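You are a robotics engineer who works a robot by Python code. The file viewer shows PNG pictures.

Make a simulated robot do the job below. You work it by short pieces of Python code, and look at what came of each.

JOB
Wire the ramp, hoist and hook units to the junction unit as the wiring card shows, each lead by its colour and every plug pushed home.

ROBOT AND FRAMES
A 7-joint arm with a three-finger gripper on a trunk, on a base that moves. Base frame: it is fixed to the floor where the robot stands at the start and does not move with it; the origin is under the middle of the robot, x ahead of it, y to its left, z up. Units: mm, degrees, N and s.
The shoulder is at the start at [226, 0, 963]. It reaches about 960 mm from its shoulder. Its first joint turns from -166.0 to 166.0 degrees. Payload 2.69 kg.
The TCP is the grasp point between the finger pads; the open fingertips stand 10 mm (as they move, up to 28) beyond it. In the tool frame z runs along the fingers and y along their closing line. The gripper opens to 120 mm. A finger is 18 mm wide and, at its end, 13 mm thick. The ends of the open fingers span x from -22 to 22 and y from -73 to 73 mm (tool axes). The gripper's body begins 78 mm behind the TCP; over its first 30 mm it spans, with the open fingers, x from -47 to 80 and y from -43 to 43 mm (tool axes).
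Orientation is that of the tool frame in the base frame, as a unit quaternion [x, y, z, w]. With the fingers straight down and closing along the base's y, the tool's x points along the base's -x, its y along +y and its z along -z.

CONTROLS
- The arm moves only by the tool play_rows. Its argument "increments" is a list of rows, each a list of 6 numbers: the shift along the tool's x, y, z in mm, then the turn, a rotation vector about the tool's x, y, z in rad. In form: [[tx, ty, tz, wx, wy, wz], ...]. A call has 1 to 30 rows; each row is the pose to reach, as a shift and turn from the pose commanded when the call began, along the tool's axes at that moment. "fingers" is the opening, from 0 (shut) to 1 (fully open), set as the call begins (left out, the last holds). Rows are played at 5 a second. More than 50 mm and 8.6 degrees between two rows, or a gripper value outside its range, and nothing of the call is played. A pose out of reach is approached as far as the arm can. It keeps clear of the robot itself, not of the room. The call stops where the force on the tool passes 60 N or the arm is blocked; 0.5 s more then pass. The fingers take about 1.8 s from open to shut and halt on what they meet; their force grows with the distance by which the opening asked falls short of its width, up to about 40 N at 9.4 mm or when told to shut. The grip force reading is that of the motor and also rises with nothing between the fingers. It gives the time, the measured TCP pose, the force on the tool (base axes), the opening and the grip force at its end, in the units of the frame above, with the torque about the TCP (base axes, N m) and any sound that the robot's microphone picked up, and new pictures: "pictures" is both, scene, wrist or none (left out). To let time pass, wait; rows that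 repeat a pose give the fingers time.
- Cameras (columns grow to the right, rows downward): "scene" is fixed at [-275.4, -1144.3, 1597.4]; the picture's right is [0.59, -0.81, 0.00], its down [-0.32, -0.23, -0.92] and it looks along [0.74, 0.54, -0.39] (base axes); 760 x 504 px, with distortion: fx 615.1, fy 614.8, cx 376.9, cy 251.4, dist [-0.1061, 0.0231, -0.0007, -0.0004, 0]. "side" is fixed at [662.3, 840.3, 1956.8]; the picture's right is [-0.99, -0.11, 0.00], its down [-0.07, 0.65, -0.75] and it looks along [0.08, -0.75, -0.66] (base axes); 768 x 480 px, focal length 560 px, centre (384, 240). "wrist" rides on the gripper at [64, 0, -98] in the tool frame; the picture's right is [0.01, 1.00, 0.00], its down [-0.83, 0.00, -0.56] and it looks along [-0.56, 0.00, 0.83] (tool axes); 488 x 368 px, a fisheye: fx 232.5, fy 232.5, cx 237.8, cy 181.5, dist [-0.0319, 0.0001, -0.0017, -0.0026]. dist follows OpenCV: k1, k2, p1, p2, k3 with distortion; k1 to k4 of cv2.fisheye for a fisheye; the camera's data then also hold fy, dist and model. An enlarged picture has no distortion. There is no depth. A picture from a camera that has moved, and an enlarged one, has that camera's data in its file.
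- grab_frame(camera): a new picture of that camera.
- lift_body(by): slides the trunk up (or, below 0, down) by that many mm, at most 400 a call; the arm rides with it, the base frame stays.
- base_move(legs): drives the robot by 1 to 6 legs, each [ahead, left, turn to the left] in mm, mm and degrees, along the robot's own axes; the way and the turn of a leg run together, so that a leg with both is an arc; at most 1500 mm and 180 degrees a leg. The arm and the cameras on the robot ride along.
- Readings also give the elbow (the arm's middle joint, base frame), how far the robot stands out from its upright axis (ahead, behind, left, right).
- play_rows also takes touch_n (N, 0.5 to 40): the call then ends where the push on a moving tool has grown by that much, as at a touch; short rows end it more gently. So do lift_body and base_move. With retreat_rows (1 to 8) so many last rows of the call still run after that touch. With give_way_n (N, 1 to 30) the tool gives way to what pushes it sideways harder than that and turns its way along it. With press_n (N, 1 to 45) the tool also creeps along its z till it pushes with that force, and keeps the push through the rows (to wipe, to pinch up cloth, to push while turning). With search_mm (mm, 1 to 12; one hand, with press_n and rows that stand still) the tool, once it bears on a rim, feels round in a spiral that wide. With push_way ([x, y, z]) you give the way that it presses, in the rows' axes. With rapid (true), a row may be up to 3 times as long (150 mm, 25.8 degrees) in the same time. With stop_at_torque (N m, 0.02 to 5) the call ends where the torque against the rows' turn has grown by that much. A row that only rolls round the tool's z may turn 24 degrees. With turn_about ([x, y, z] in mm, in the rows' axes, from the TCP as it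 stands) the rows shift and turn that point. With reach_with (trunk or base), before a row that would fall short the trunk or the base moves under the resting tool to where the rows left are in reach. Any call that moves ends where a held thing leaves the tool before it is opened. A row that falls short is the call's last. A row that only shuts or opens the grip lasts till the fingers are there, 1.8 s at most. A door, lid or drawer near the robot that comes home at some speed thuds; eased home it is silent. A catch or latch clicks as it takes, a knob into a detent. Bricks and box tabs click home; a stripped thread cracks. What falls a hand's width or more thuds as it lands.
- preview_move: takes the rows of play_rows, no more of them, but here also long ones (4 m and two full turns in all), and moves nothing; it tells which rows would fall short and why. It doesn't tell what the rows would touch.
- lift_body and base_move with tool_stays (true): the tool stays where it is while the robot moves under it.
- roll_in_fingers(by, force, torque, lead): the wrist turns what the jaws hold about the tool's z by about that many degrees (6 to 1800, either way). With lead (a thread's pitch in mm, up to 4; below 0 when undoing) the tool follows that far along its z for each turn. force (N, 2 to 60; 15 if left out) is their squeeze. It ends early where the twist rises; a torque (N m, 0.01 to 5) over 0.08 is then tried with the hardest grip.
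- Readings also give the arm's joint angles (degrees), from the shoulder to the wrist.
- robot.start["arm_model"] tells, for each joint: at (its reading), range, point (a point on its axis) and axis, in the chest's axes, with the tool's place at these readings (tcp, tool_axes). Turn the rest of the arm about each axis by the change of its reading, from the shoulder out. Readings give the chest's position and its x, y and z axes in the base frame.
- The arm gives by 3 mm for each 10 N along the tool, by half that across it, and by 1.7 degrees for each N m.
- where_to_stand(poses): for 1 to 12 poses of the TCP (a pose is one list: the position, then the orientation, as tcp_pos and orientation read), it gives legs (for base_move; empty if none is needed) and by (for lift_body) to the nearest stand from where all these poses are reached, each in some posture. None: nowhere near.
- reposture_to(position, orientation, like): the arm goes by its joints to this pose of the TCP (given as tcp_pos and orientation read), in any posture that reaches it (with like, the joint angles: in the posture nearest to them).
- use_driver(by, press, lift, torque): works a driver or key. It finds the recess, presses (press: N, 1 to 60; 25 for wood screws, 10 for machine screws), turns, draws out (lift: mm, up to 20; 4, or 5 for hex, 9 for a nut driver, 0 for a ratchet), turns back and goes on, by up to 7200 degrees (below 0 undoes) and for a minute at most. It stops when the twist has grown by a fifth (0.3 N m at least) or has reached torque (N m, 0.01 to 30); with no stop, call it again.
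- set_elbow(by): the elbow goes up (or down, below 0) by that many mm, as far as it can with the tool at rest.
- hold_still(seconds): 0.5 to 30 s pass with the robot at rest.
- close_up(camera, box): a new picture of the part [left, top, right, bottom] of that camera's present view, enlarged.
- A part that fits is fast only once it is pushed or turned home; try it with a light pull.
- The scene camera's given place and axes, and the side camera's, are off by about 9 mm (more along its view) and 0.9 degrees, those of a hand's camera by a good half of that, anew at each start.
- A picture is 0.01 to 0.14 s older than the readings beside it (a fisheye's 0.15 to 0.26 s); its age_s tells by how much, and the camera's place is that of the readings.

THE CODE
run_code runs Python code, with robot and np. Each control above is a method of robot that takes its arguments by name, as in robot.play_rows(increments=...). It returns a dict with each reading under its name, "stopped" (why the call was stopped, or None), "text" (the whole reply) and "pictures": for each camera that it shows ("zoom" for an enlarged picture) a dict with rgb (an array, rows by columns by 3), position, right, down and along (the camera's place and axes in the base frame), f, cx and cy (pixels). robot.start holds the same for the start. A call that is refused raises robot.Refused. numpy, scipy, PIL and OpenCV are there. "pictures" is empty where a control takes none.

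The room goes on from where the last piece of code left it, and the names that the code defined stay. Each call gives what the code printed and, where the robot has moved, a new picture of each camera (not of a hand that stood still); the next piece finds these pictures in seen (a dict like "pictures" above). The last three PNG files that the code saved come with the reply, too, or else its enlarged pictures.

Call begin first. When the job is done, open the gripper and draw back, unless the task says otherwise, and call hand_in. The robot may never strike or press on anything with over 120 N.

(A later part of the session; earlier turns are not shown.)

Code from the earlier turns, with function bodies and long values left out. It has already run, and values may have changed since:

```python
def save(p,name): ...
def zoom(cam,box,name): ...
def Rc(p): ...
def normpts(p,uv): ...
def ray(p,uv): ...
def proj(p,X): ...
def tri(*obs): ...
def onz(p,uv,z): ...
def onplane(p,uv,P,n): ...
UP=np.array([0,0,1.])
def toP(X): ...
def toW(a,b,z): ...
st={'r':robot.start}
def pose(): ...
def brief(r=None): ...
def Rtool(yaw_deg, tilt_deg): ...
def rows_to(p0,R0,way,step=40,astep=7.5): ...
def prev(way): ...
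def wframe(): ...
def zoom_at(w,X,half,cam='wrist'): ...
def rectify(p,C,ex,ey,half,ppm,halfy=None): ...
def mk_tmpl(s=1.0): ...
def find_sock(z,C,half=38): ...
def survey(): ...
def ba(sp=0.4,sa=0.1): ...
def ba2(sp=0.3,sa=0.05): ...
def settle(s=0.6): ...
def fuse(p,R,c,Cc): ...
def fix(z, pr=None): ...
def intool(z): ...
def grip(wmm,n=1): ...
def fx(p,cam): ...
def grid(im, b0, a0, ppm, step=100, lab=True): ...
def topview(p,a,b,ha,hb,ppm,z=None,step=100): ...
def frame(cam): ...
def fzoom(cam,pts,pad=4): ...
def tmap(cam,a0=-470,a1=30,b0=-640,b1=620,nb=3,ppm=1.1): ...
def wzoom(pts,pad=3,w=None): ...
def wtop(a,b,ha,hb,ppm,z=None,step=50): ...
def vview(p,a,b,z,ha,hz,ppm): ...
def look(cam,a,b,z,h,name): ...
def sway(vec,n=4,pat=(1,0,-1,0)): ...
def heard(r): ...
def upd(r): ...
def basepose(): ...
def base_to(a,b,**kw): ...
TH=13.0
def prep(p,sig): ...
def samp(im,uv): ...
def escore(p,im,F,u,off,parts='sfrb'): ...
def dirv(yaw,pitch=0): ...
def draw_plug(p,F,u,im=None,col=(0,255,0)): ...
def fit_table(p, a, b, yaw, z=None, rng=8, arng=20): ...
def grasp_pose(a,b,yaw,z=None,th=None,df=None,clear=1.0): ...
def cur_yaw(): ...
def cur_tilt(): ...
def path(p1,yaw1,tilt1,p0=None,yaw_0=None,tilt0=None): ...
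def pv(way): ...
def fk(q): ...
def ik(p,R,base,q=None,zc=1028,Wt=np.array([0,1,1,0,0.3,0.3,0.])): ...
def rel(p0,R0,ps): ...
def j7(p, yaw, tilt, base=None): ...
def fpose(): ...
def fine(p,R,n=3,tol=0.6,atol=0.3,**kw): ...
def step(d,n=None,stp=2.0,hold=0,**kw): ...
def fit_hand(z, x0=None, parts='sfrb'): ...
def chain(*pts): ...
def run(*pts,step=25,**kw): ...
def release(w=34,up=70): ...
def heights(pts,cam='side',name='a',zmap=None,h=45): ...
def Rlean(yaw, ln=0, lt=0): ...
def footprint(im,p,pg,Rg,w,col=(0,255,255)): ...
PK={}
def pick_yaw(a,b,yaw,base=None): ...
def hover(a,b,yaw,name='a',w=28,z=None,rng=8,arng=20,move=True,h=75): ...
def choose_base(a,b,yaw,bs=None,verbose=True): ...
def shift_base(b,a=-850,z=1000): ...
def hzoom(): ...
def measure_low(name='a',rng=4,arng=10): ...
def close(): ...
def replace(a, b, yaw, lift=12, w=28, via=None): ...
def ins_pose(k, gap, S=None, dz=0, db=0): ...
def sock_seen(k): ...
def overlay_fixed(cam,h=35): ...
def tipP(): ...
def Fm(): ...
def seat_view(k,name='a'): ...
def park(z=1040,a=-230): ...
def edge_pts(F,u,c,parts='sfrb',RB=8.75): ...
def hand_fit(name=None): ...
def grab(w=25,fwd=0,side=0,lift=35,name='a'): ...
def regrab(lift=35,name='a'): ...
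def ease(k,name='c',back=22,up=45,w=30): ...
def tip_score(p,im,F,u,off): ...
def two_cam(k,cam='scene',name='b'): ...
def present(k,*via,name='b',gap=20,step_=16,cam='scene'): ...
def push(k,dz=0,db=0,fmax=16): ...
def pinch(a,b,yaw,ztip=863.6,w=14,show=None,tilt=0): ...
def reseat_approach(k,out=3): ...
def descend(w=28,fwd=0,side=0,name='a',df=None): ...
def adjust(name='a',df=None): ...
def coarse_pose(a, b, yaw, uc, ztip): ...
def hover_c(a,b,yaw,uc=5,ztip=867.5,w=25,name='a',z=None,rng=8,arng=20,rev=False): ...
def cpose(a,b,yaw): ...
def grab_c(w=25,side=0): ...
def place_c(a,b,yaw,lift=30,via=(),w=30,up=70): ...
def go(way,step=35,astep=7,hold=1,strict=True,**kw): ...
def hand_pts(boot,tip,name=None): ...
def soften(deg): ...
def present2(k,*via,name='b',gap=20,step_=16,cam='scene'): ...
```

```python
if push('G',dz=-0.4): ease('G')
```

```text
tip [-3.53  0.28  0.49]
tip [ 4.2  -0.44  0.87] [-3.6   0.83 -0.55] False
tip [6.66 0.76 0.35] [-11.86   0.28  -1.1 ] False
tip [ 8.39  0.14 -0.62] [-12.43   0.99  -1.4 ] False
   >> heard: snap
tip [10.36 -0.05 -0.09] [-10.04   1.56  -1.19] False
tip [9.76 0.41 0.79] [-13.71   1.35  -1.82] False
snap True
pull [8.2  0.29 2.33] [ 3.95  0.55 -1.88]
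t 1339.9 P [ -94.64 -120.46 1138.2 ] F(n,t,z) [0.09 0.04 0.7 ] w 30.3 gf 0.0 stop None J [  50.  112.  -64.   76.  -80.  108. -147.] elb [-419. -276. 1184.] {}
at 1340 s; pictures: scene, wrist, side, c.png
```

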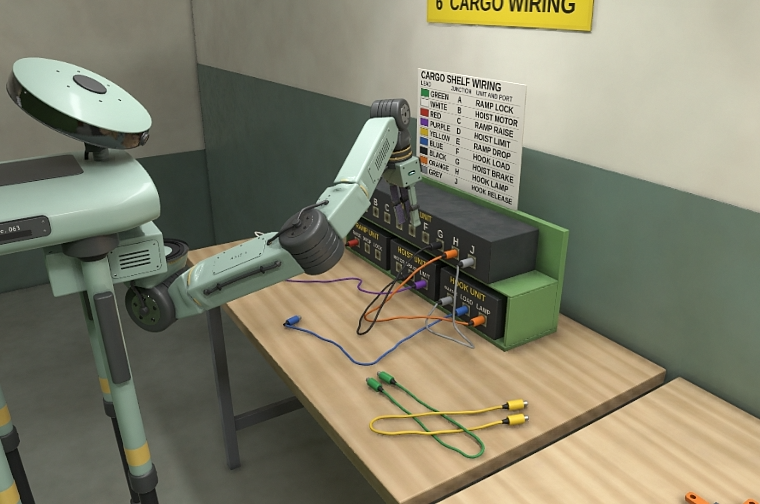

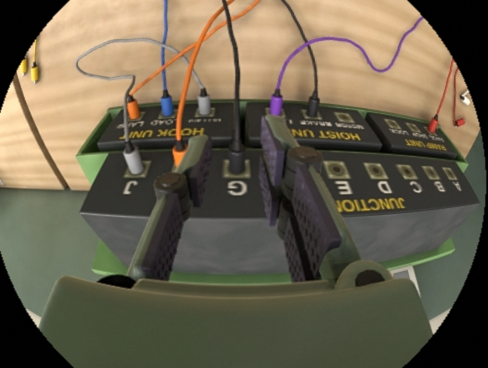

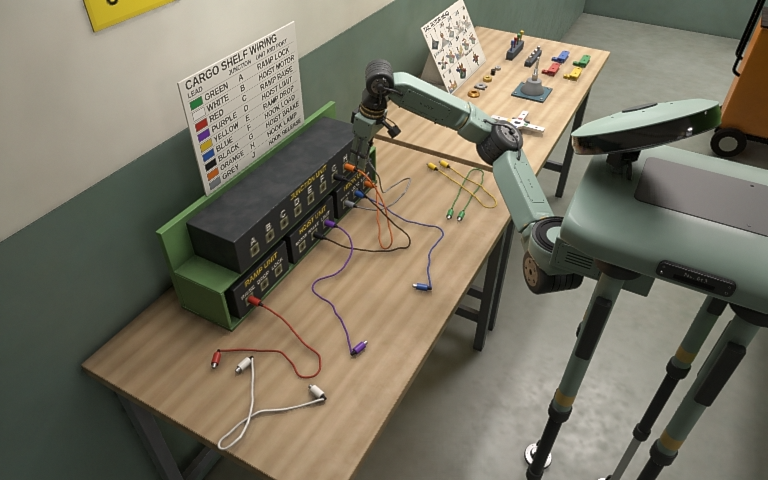

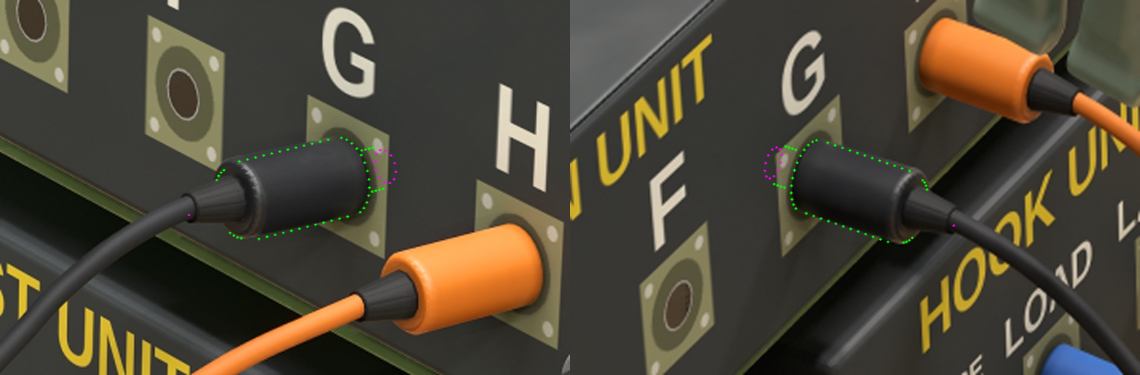

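```python
run((-200,-80,1130,0,TH),(-340,0,1060,12,5))
hover_c(-347,5,12,uc=5,ztip=864.3,w=25)
```

```text
plug [-349.45    5.23   15.83] 4.8
t 1346.1 P [-340.9     6.84  965.9 ] F(n,t,z) [0.09 0.58 0.  ] w 46.1 gf 0.0 stop None J [  61.  105.  -66.  132.  -63.   97. -116.] elb [-457. -332. 1145.] {}
at 1346 s; pictures: scene, wrist, side, a.png
```

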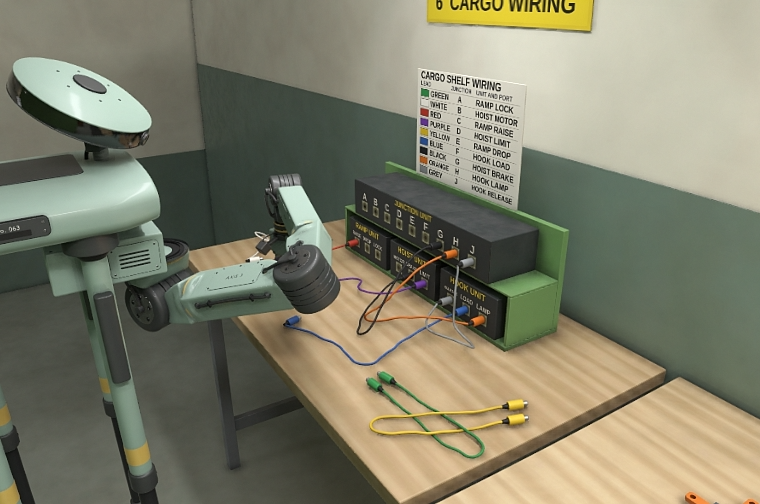

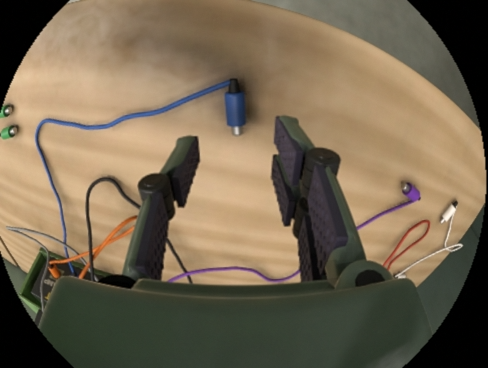

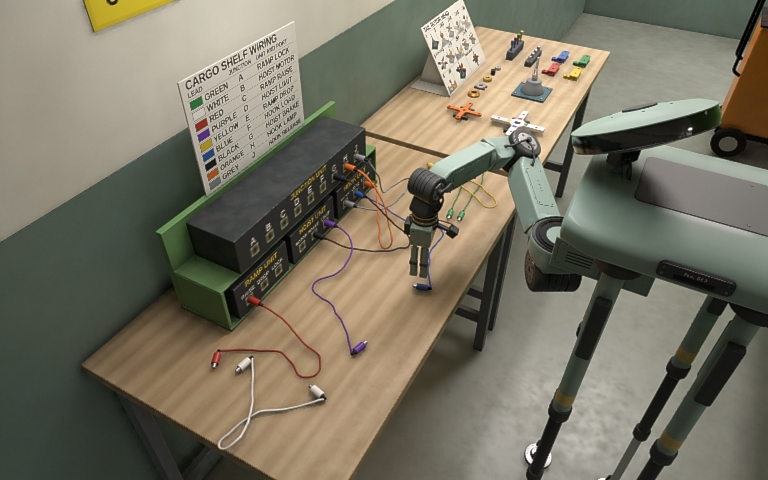

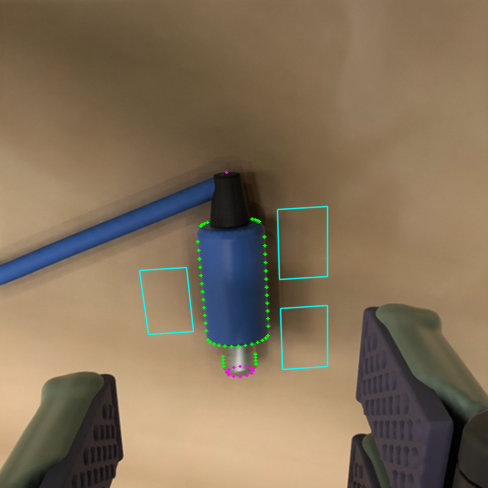

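```python
grab_c(25)
place_c(-335,35,55,lift=25)
hover(-335,35,55,w=25,rng=14,arng=35)
```

```text
closed 18.2 39.9
plug [-330.25   30.73   56.31] 5.51
t 1368.5 P [-342.81   23.16  968.8 ] F(n,t,z) [-0.17  0.15  0.2 ] w 45.3 gf 0.1 stop None J [  62.   93.  -59.  138.  -70.   96. -155.] elb [-457. -346. 1072.] {}
at 1369 s; pictures: scene, wrist, side, a.png
```

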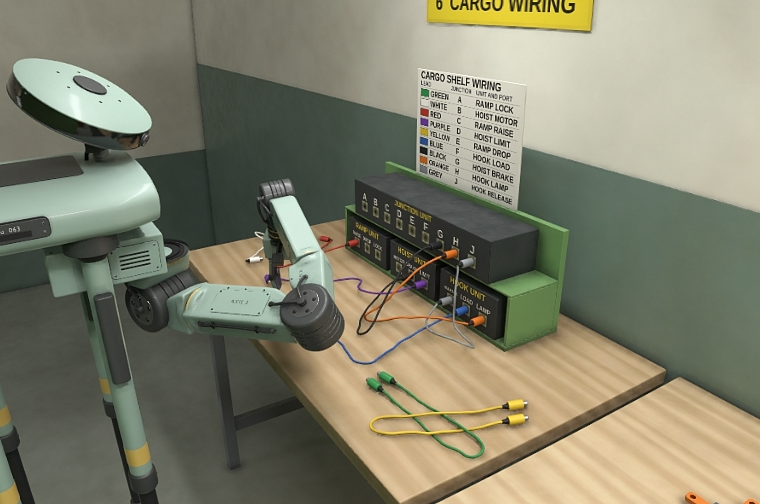

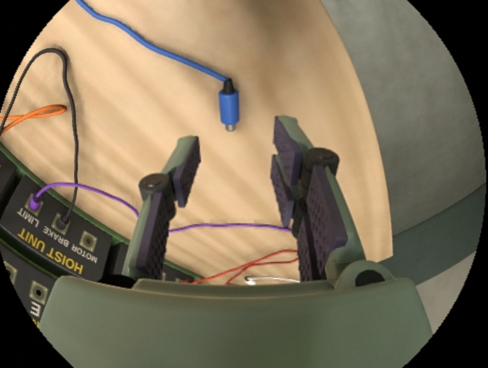

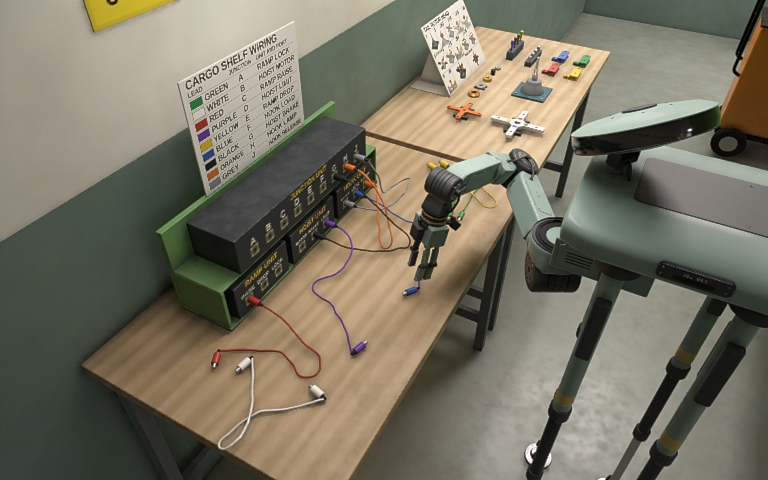

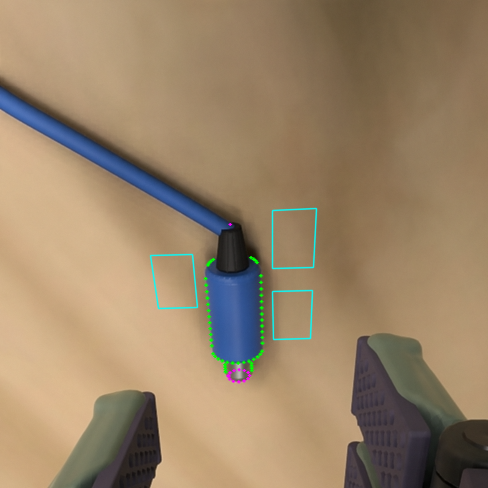

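```python
grab(25,lift=50)
```

```text
table felt -0.7 [-0.25  0.02  0.35]
plug [-330.55   31.05   56.41] 5.51 F [-23.47  -0.93  30.3 ] u [-0.97 -0.    0.22] df 29.7 tcp z 894.8
closed 17.6 39.7
in hand [0.14 0.31 0.04] 5.69 [-23.6    0.91  30.33]
at 1384 s; pictures: scene, wrist, side, a.png
```

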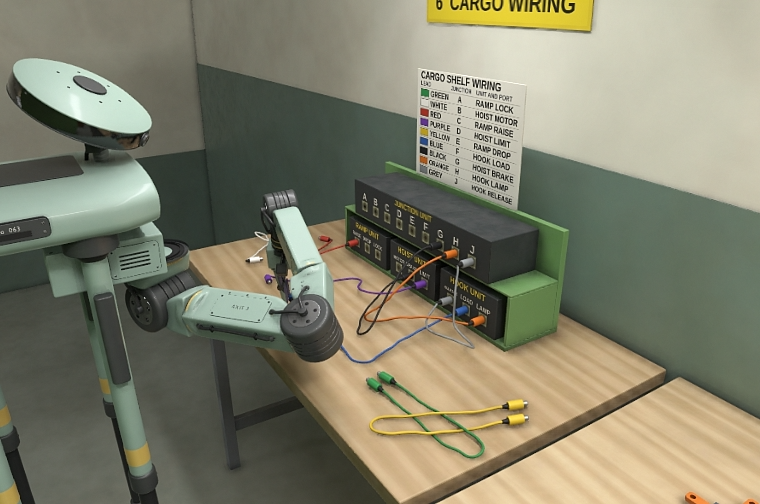

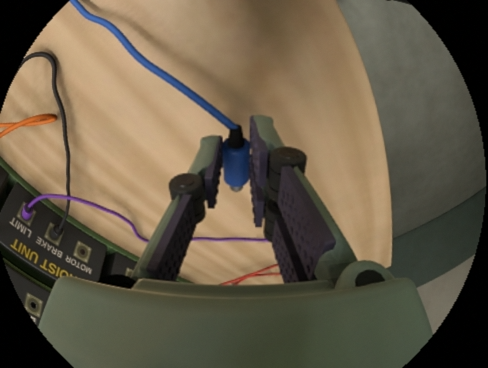

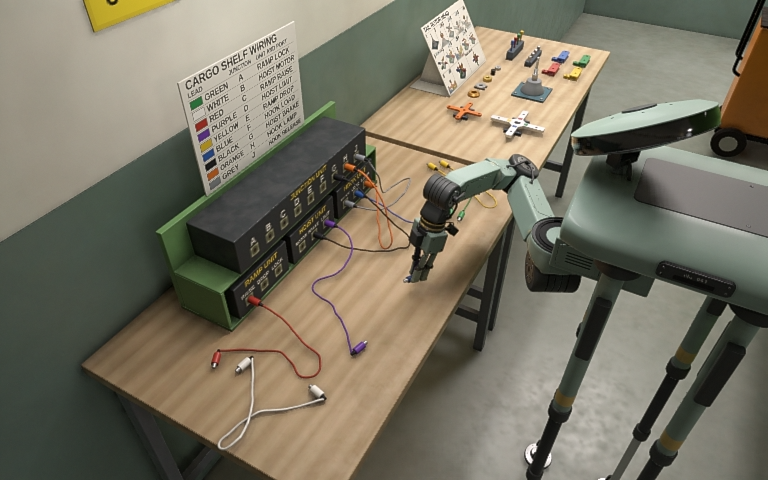

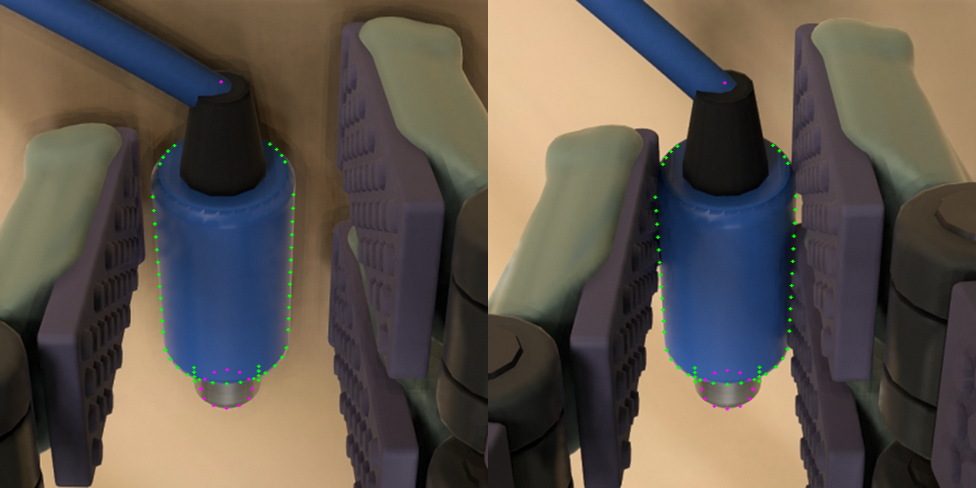

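```python
run((-320,5,1020,35,TH),(-230,-40,1095,10,TH),(-120,-60,1097,0,TH),step=16,touch_n=5); settle(0.5); brief()
present('F')
look('scene',-150,-130,950,180,'c')
```

```text
t 1397.8 P [-120.99  -60.48 1096.4 ] F(n,t,z) [-0.03  0.85 -0.1 ] w 17.6 gf 39.8 stop None J [  51.  112.  -68.   89.  -76.  102. -136.] elb [-423. -283. 1179.] {}
in hand [ 0.14  0.21 -0.09] 5.27 [-23.6    0.81  30.33]
t 1403.2 P [ -58.83  -62.57 1061.1 ] F(n,t,z) [-0.44  0.79  0.2 ] w 17.6 gf 40.1 stop None J [  44.  110.  -74.   79.  -81.   99. -141.] elb [-390. -257. 1165.] {}
socket ok True 0.85 t 2.4 score 4.88 2.4 true-read (a,b,z) [ 1.72  0.8  -1.26]
at 1403 s; pictures: scene, wrist, side, b.png, c.png
```

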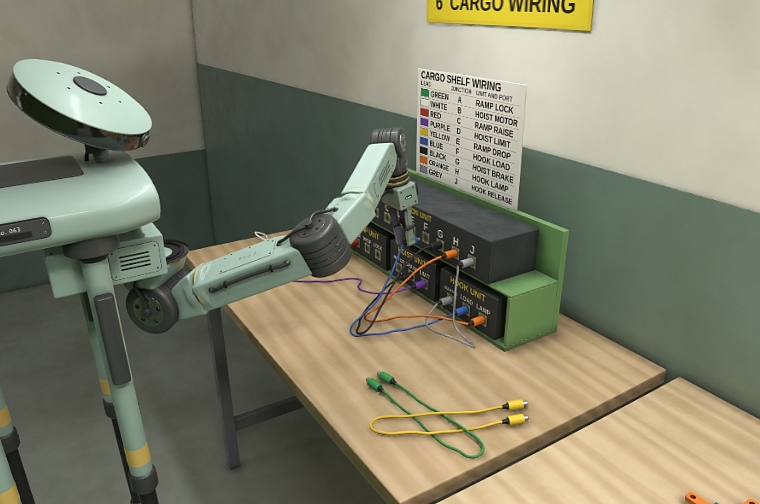

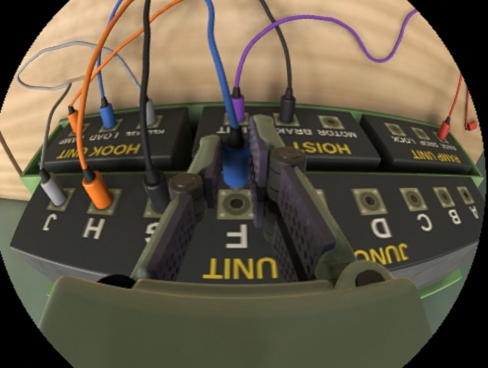

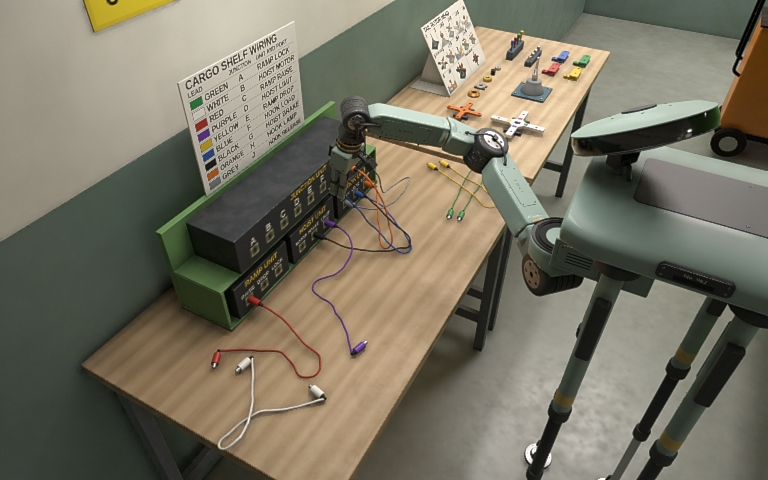

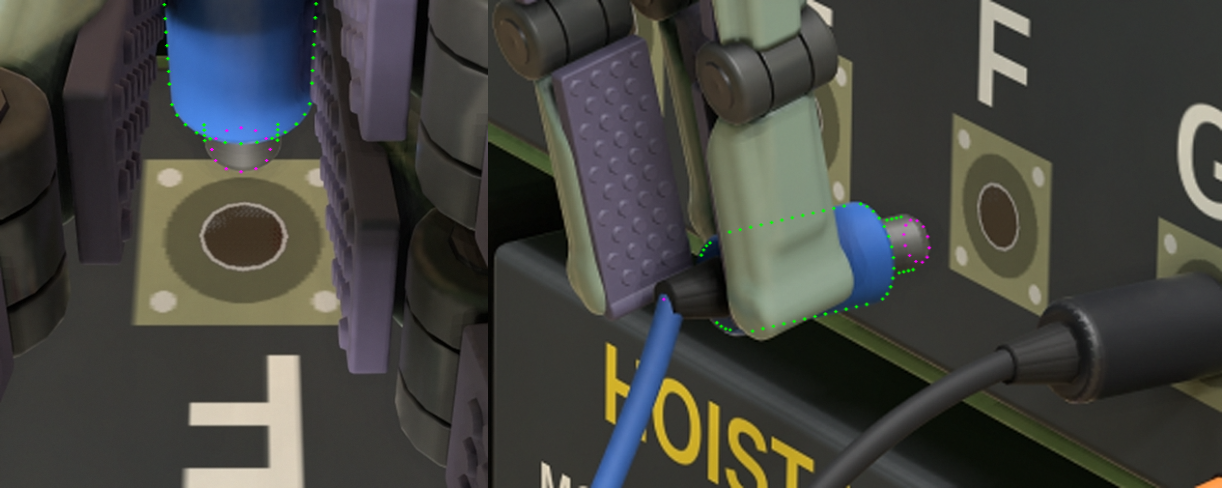

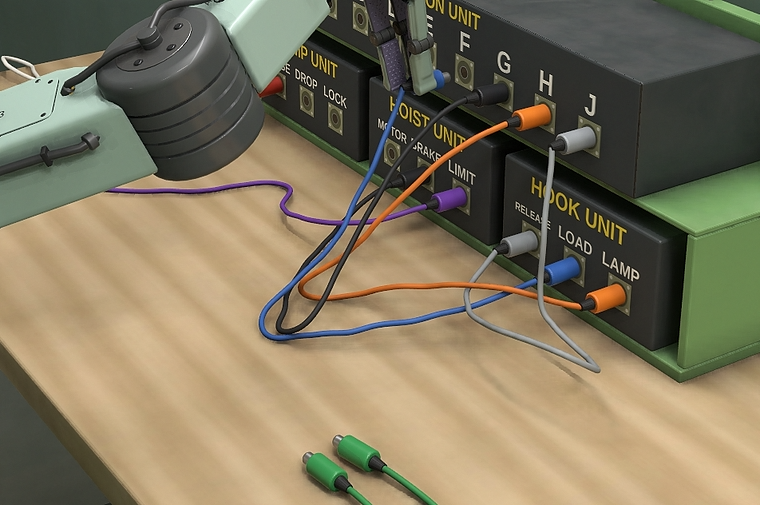

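```python
if push('F',dz=-0.3): ease('F')
```

```text
tip [-2.83  0.95  0.42]
tip [ 5.31  0.46 -0.28] [-4.33 -0.99 -0.79] False
tip [ 7.5   0.47 -0.23] [-11.52  -0.36  -2.03] False
tip [ 8.07  0.43 -0.65] [-13.59  -1.45  -1.97] False
   >> heard: snap
tip [10.21  0.91  0.17] [-10.01  -1.13  -1.23] False
tip [11.8   0.04 -0.04] [-12.38  -1.51  -1.52] False
tip [11.72  0.15 -0.13] [-15.15  -2.1   -2.16] False
snap True
pull [ 9.17 -0.03  1.4 ] [ 2.46 -0.94  0.05]
t 1426.4 P [ -92.44  -61.17 1135.7 ] F(n,t,z) [-0.16  0.91  0.2 ] w 30.6 gf 0.1 stop None J [  46.  116.  -69.   77.  -76.  104. -141.] elb [-405. -251. 1203.] {}
at 1426 s; pictures: scene, wrist, side, c.png
```

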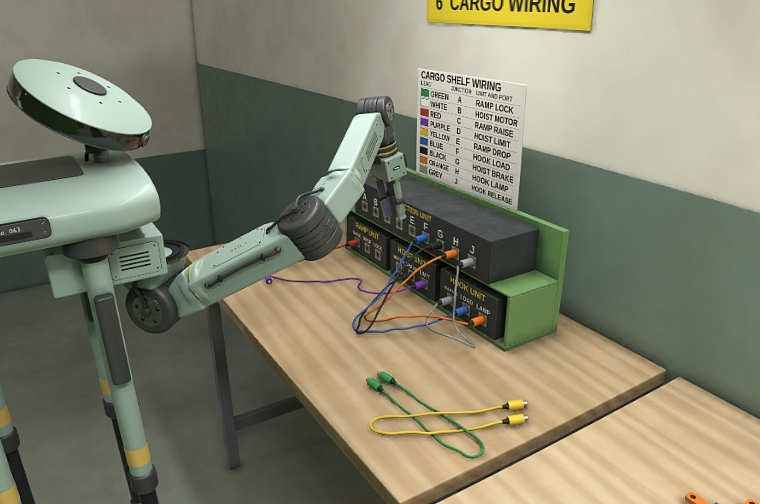

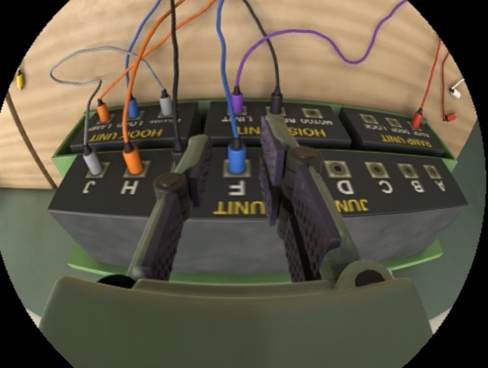

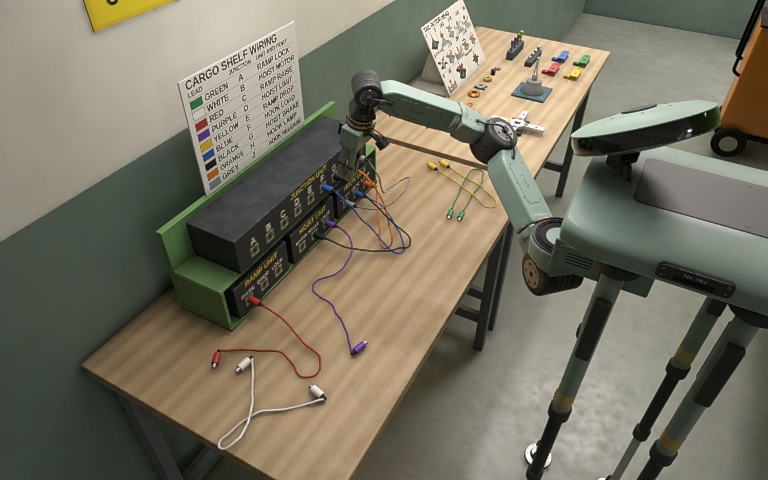

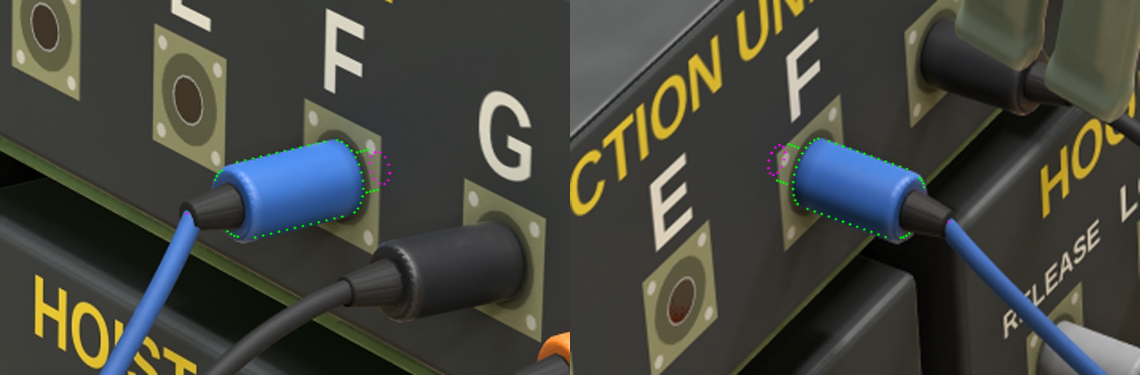

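```python
run((-200,-20,1130,0,TH),(-270,-20,1080,-45,5),(-290,0,1050,-90,0)); base_to(-870,200); grip(100); settle(0.5); brief()
save(wtop(-220,270,200,200,2.4),'a.png'); save(tmap('side'),'b.png')
```

```text
base [-869.8  200.1    0.1] None
t 1435.4 P [-280.5   248.35 1050.6 ] F(n,t,z) [ 0.14  0.71 -0.7 ] w 100.1 gf 0.1 stop None J [ 60. 115. -64. 116. -56. 100. -25.] elb [-451.  -56. 1203.] {}
at 1435 s; pictures: scene, wrist, side, a.png, b.png
```

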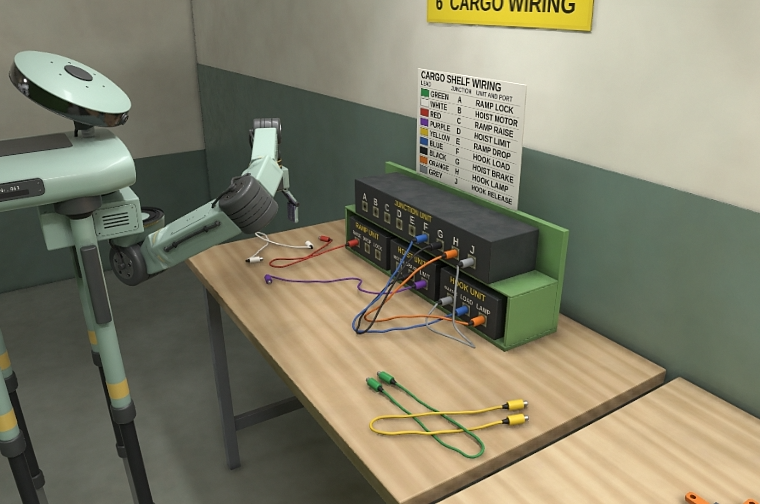

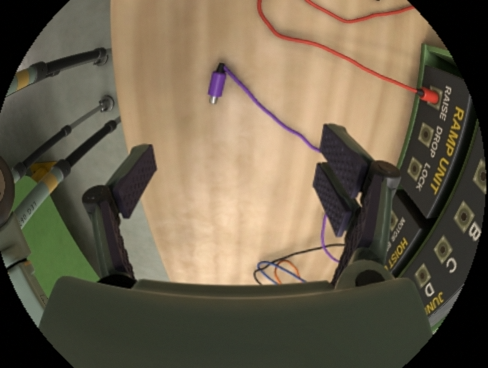

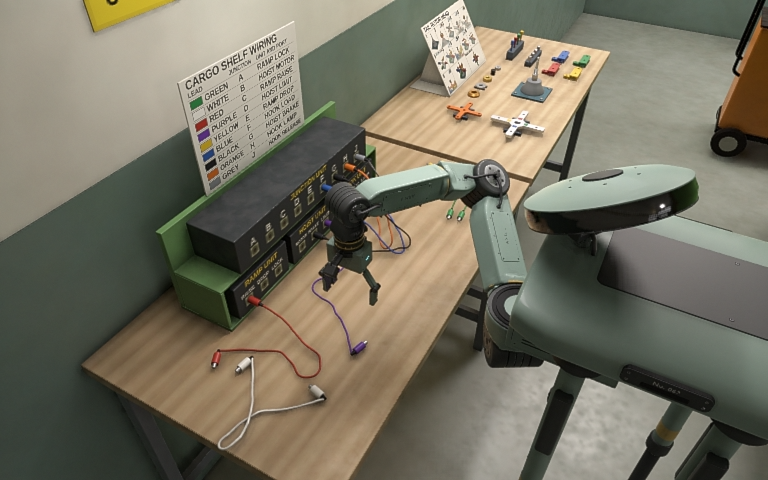

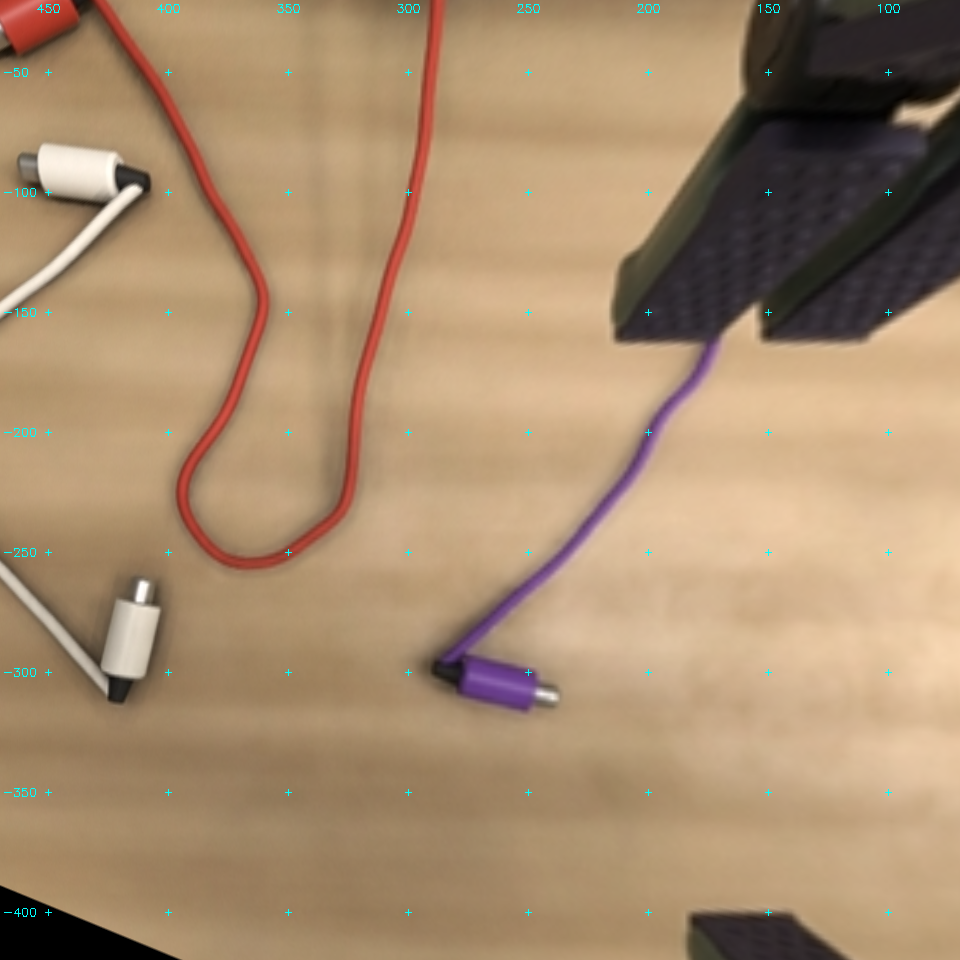

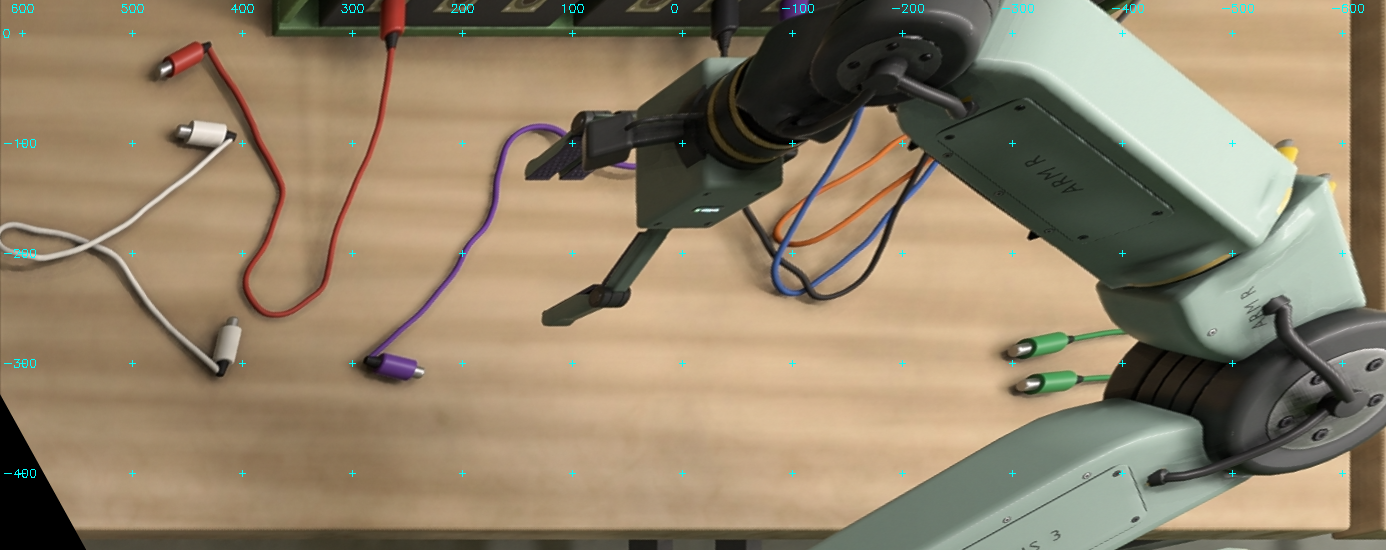

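```python
grip(30); run((-255,240,1000,-229,0))
pinch(-252,237,-229,ztip=863,w=15,show='a')
run((-256,230,925,-226,0),(-270,210,985,-215,0),(-340,80,990,-175,0),(-365,-40,990,-135,0),(-355,-110,990,-110,0),step=14,touch_n=5); settle(1.0); brief()
look('side',-280,-20,900,190,'b')
```

```text
t 1451.0 P [-252.84  236.78  889.9 ] F(n,t,z) [0.02 0.22 0.9 ] w 1.8 gf 40.2 stop None J [ 59. 104. -83. 124. -74.  88. 115.] elb [-432.  -76. 1129.] {}
STOPPED stopped in row 18: the held thing left the tool; the commanded pose is now the measured one [-320.11  115.99  988.4 ]
Traceback (most recent call last):
  File "code143", line 3, in <module>
    run((-256,230,925,-226,0),(-270,210,985,-215,0),(-340,80,990,-175,0),(-365,-40,990,-135,0),(-355,-110,990,-110,0),step=14,touch_n=5); settle(1.0); brief()
    ~~~^^^^^^^^^^^^^^^^^^^^^^^^^^^^^^^^^^^^^^^^^^^^^^^^^^^^^^^^^^^^^^^^^^^^^^^^^^^^^^^^^^^^^^^^^^^^^^^^^^^^^^^^^^^^^^^^^^^^^^^^^^^^^^^^^
  File "code43", line 12, in run
    return go(way,step=step,**kw)
  File "code96", line 12, in go
    if strict: raise RuntimeError('stopped')
               ^^^^^^^^^^^^^^^^^^^^^^^^^^^^^
RuntimeError: stopped
at 1460 s; pictures: scene, wrist, side, a.png
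```

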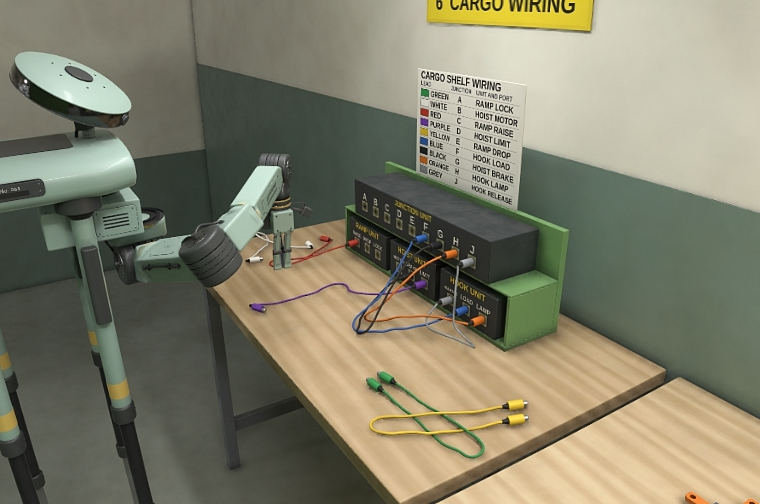

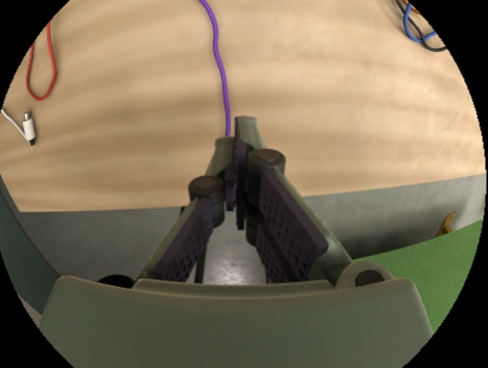

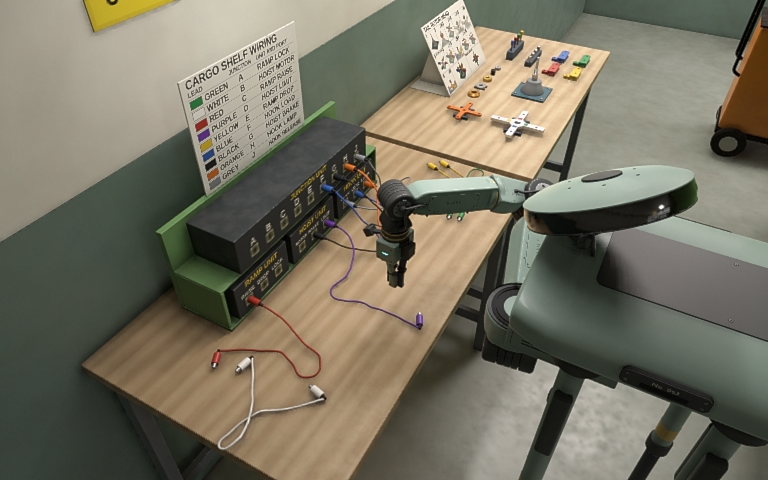

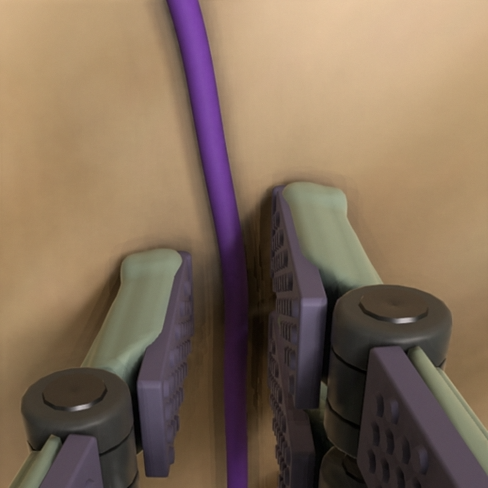

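```python
print(st['r']['text'][:600])
grip(100); run((-330,110,1030,-90,0)); settle(0.7)
save(wtop(-290,110,160,130,3.0,step=20),'a.png'); seat_view('limit','b')
```

```text
time: 1460.1
tcp_pos: [735.0, -127.7, 988.4]
orientation: [0.969, -0.247, -0.001, -0.001]
ft_force: [0.2, 0.3, 0.0]
wrist_torque: [0.01, 0.02, -0.03]
grip_width: 0.2
grasp_force: 28.2
joint angles: [82.6, 104.9, -63.9, 126.7, -61.9, 100.8, 56.5]
elbow: [408.8, -264.5, 1141.9]
joints allow a turn about the tool's z of: [40.0, -230.0]
trunk travel left (down, up): [-610.0, 3.0]
robot x, y, heading: [258.5, 164.1, -22.7]
stands out: [637.0, 306.0, 306.0, 410.0]
chest position: [376.1, 113.3, 1033.9]
chest axes: [[0.9242, -0.3818, -0.0002], [0.3818, 0.9242, -0.0001], [0.0003, 0.0, 1.0]]
stopped in
at 1466 s; pictures: scene, wrist, side, a.png, b.png
```

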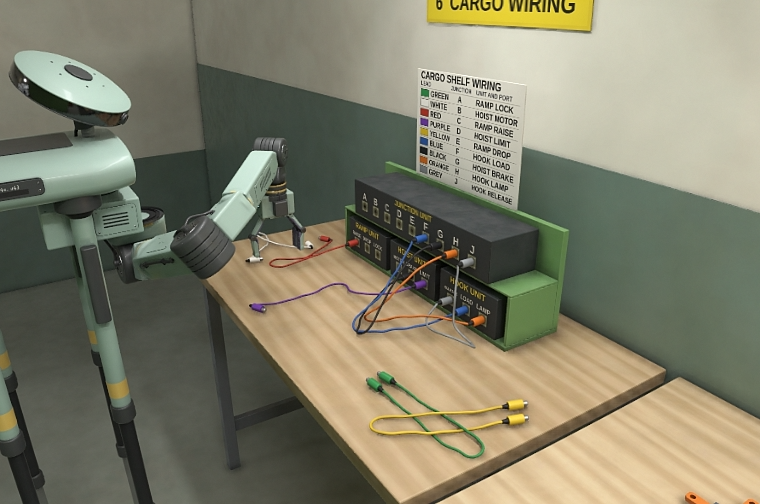

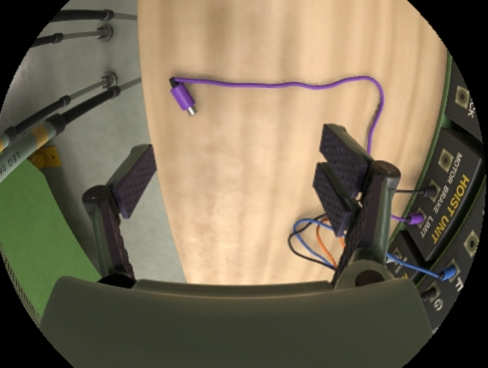

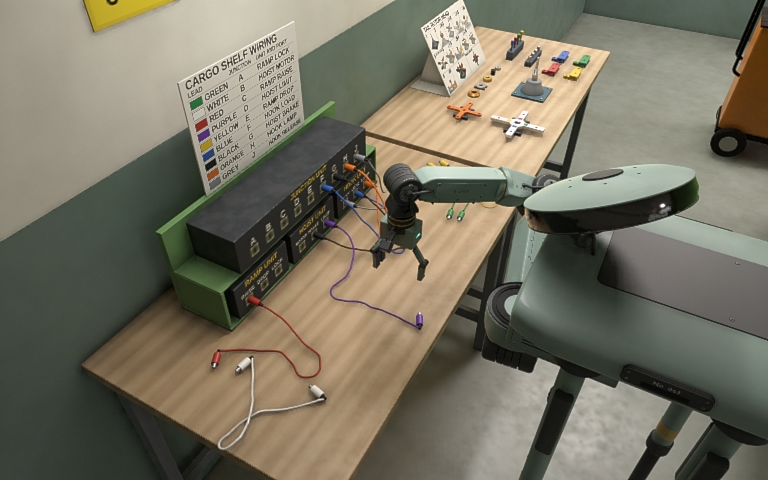

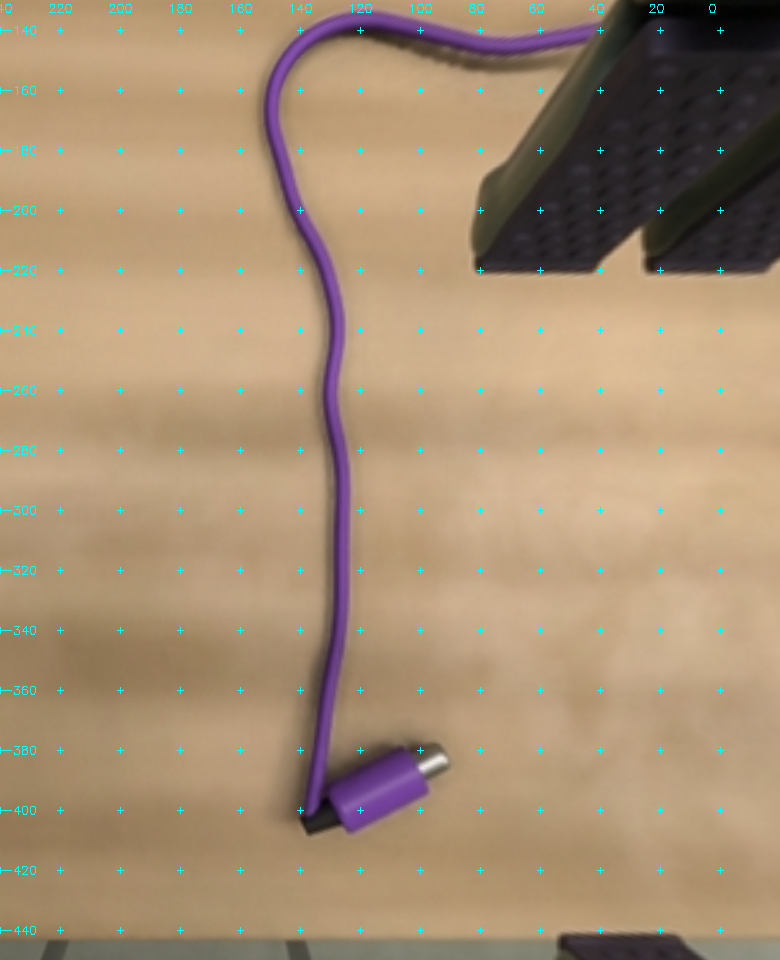

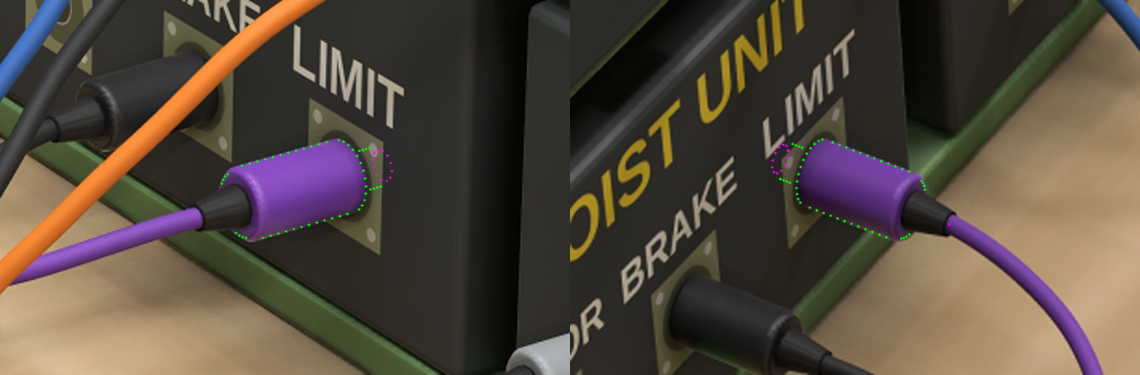

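```python
grip(46); run((-350,113,1020,-165,0),(-390,113,1000,-243,0))
hover_c(-393,113,-63,uc=5,ztip=864.3,w=25,rev=True)
```

```text
plug [-394.91  113.63 -422.33] 5.82
t 1475.2 P [-390.97  107.21  966.  ] F(n,t,z) [-0.38  0.38  0.  ] w 45.4 gf 0.1 stop None J [ 98. 110. -62. 139. -56.  92. 109.] elb [-662. -133. 1173.] {}
at 1475 s; pictures: scene, wrist, side, a.png
```

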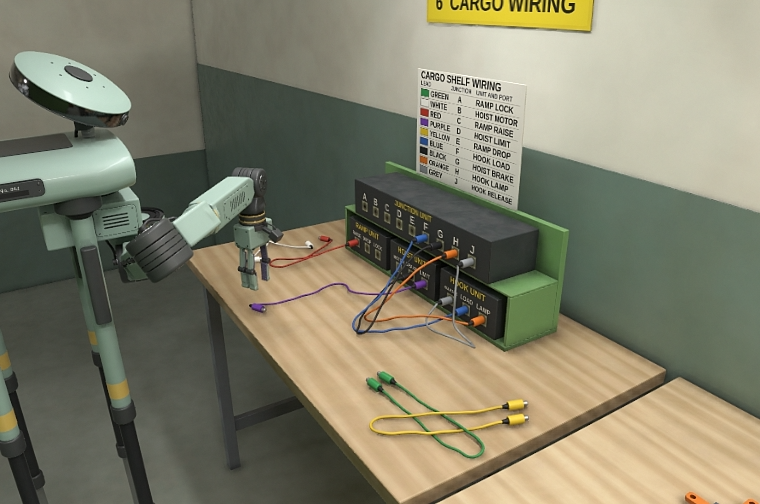

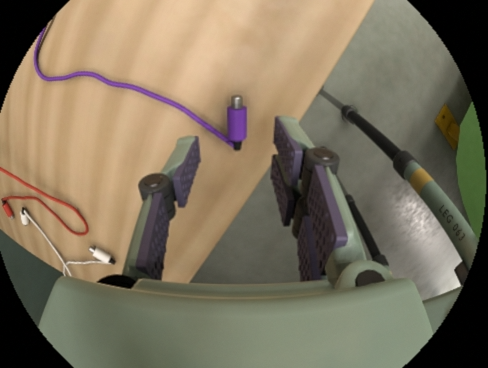

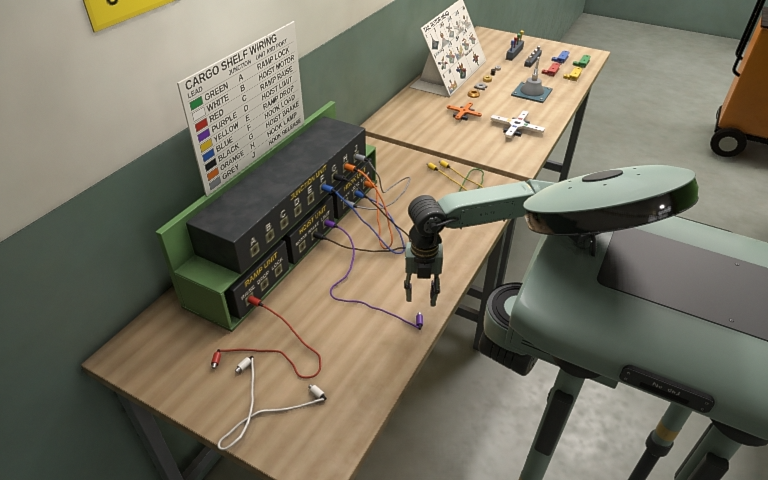

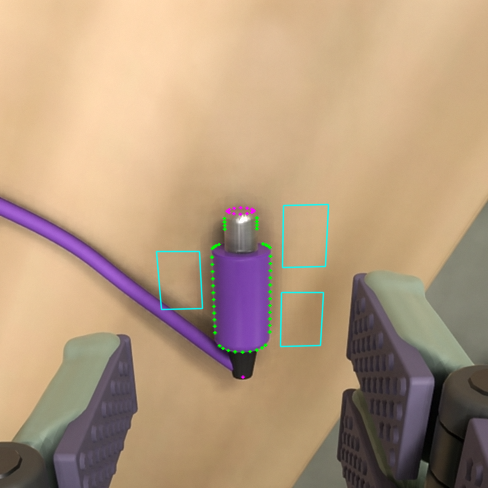

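```python
PK['uc']=8
grab_c(25)
place_c(-375,-140,-470,lift=30,via=[(-380,0,935,-260,0)])
grip(100); step(UP*40,stp=15); settle(0.7)
save(wtop(-330,-60,120,180,2.6),'a.png'); look('side',-280,-20,900,190,'b')
```

```text
closed 17.9 40.0
at 1501 s; pictures: scene, wrist, side, a.png, b.png
```

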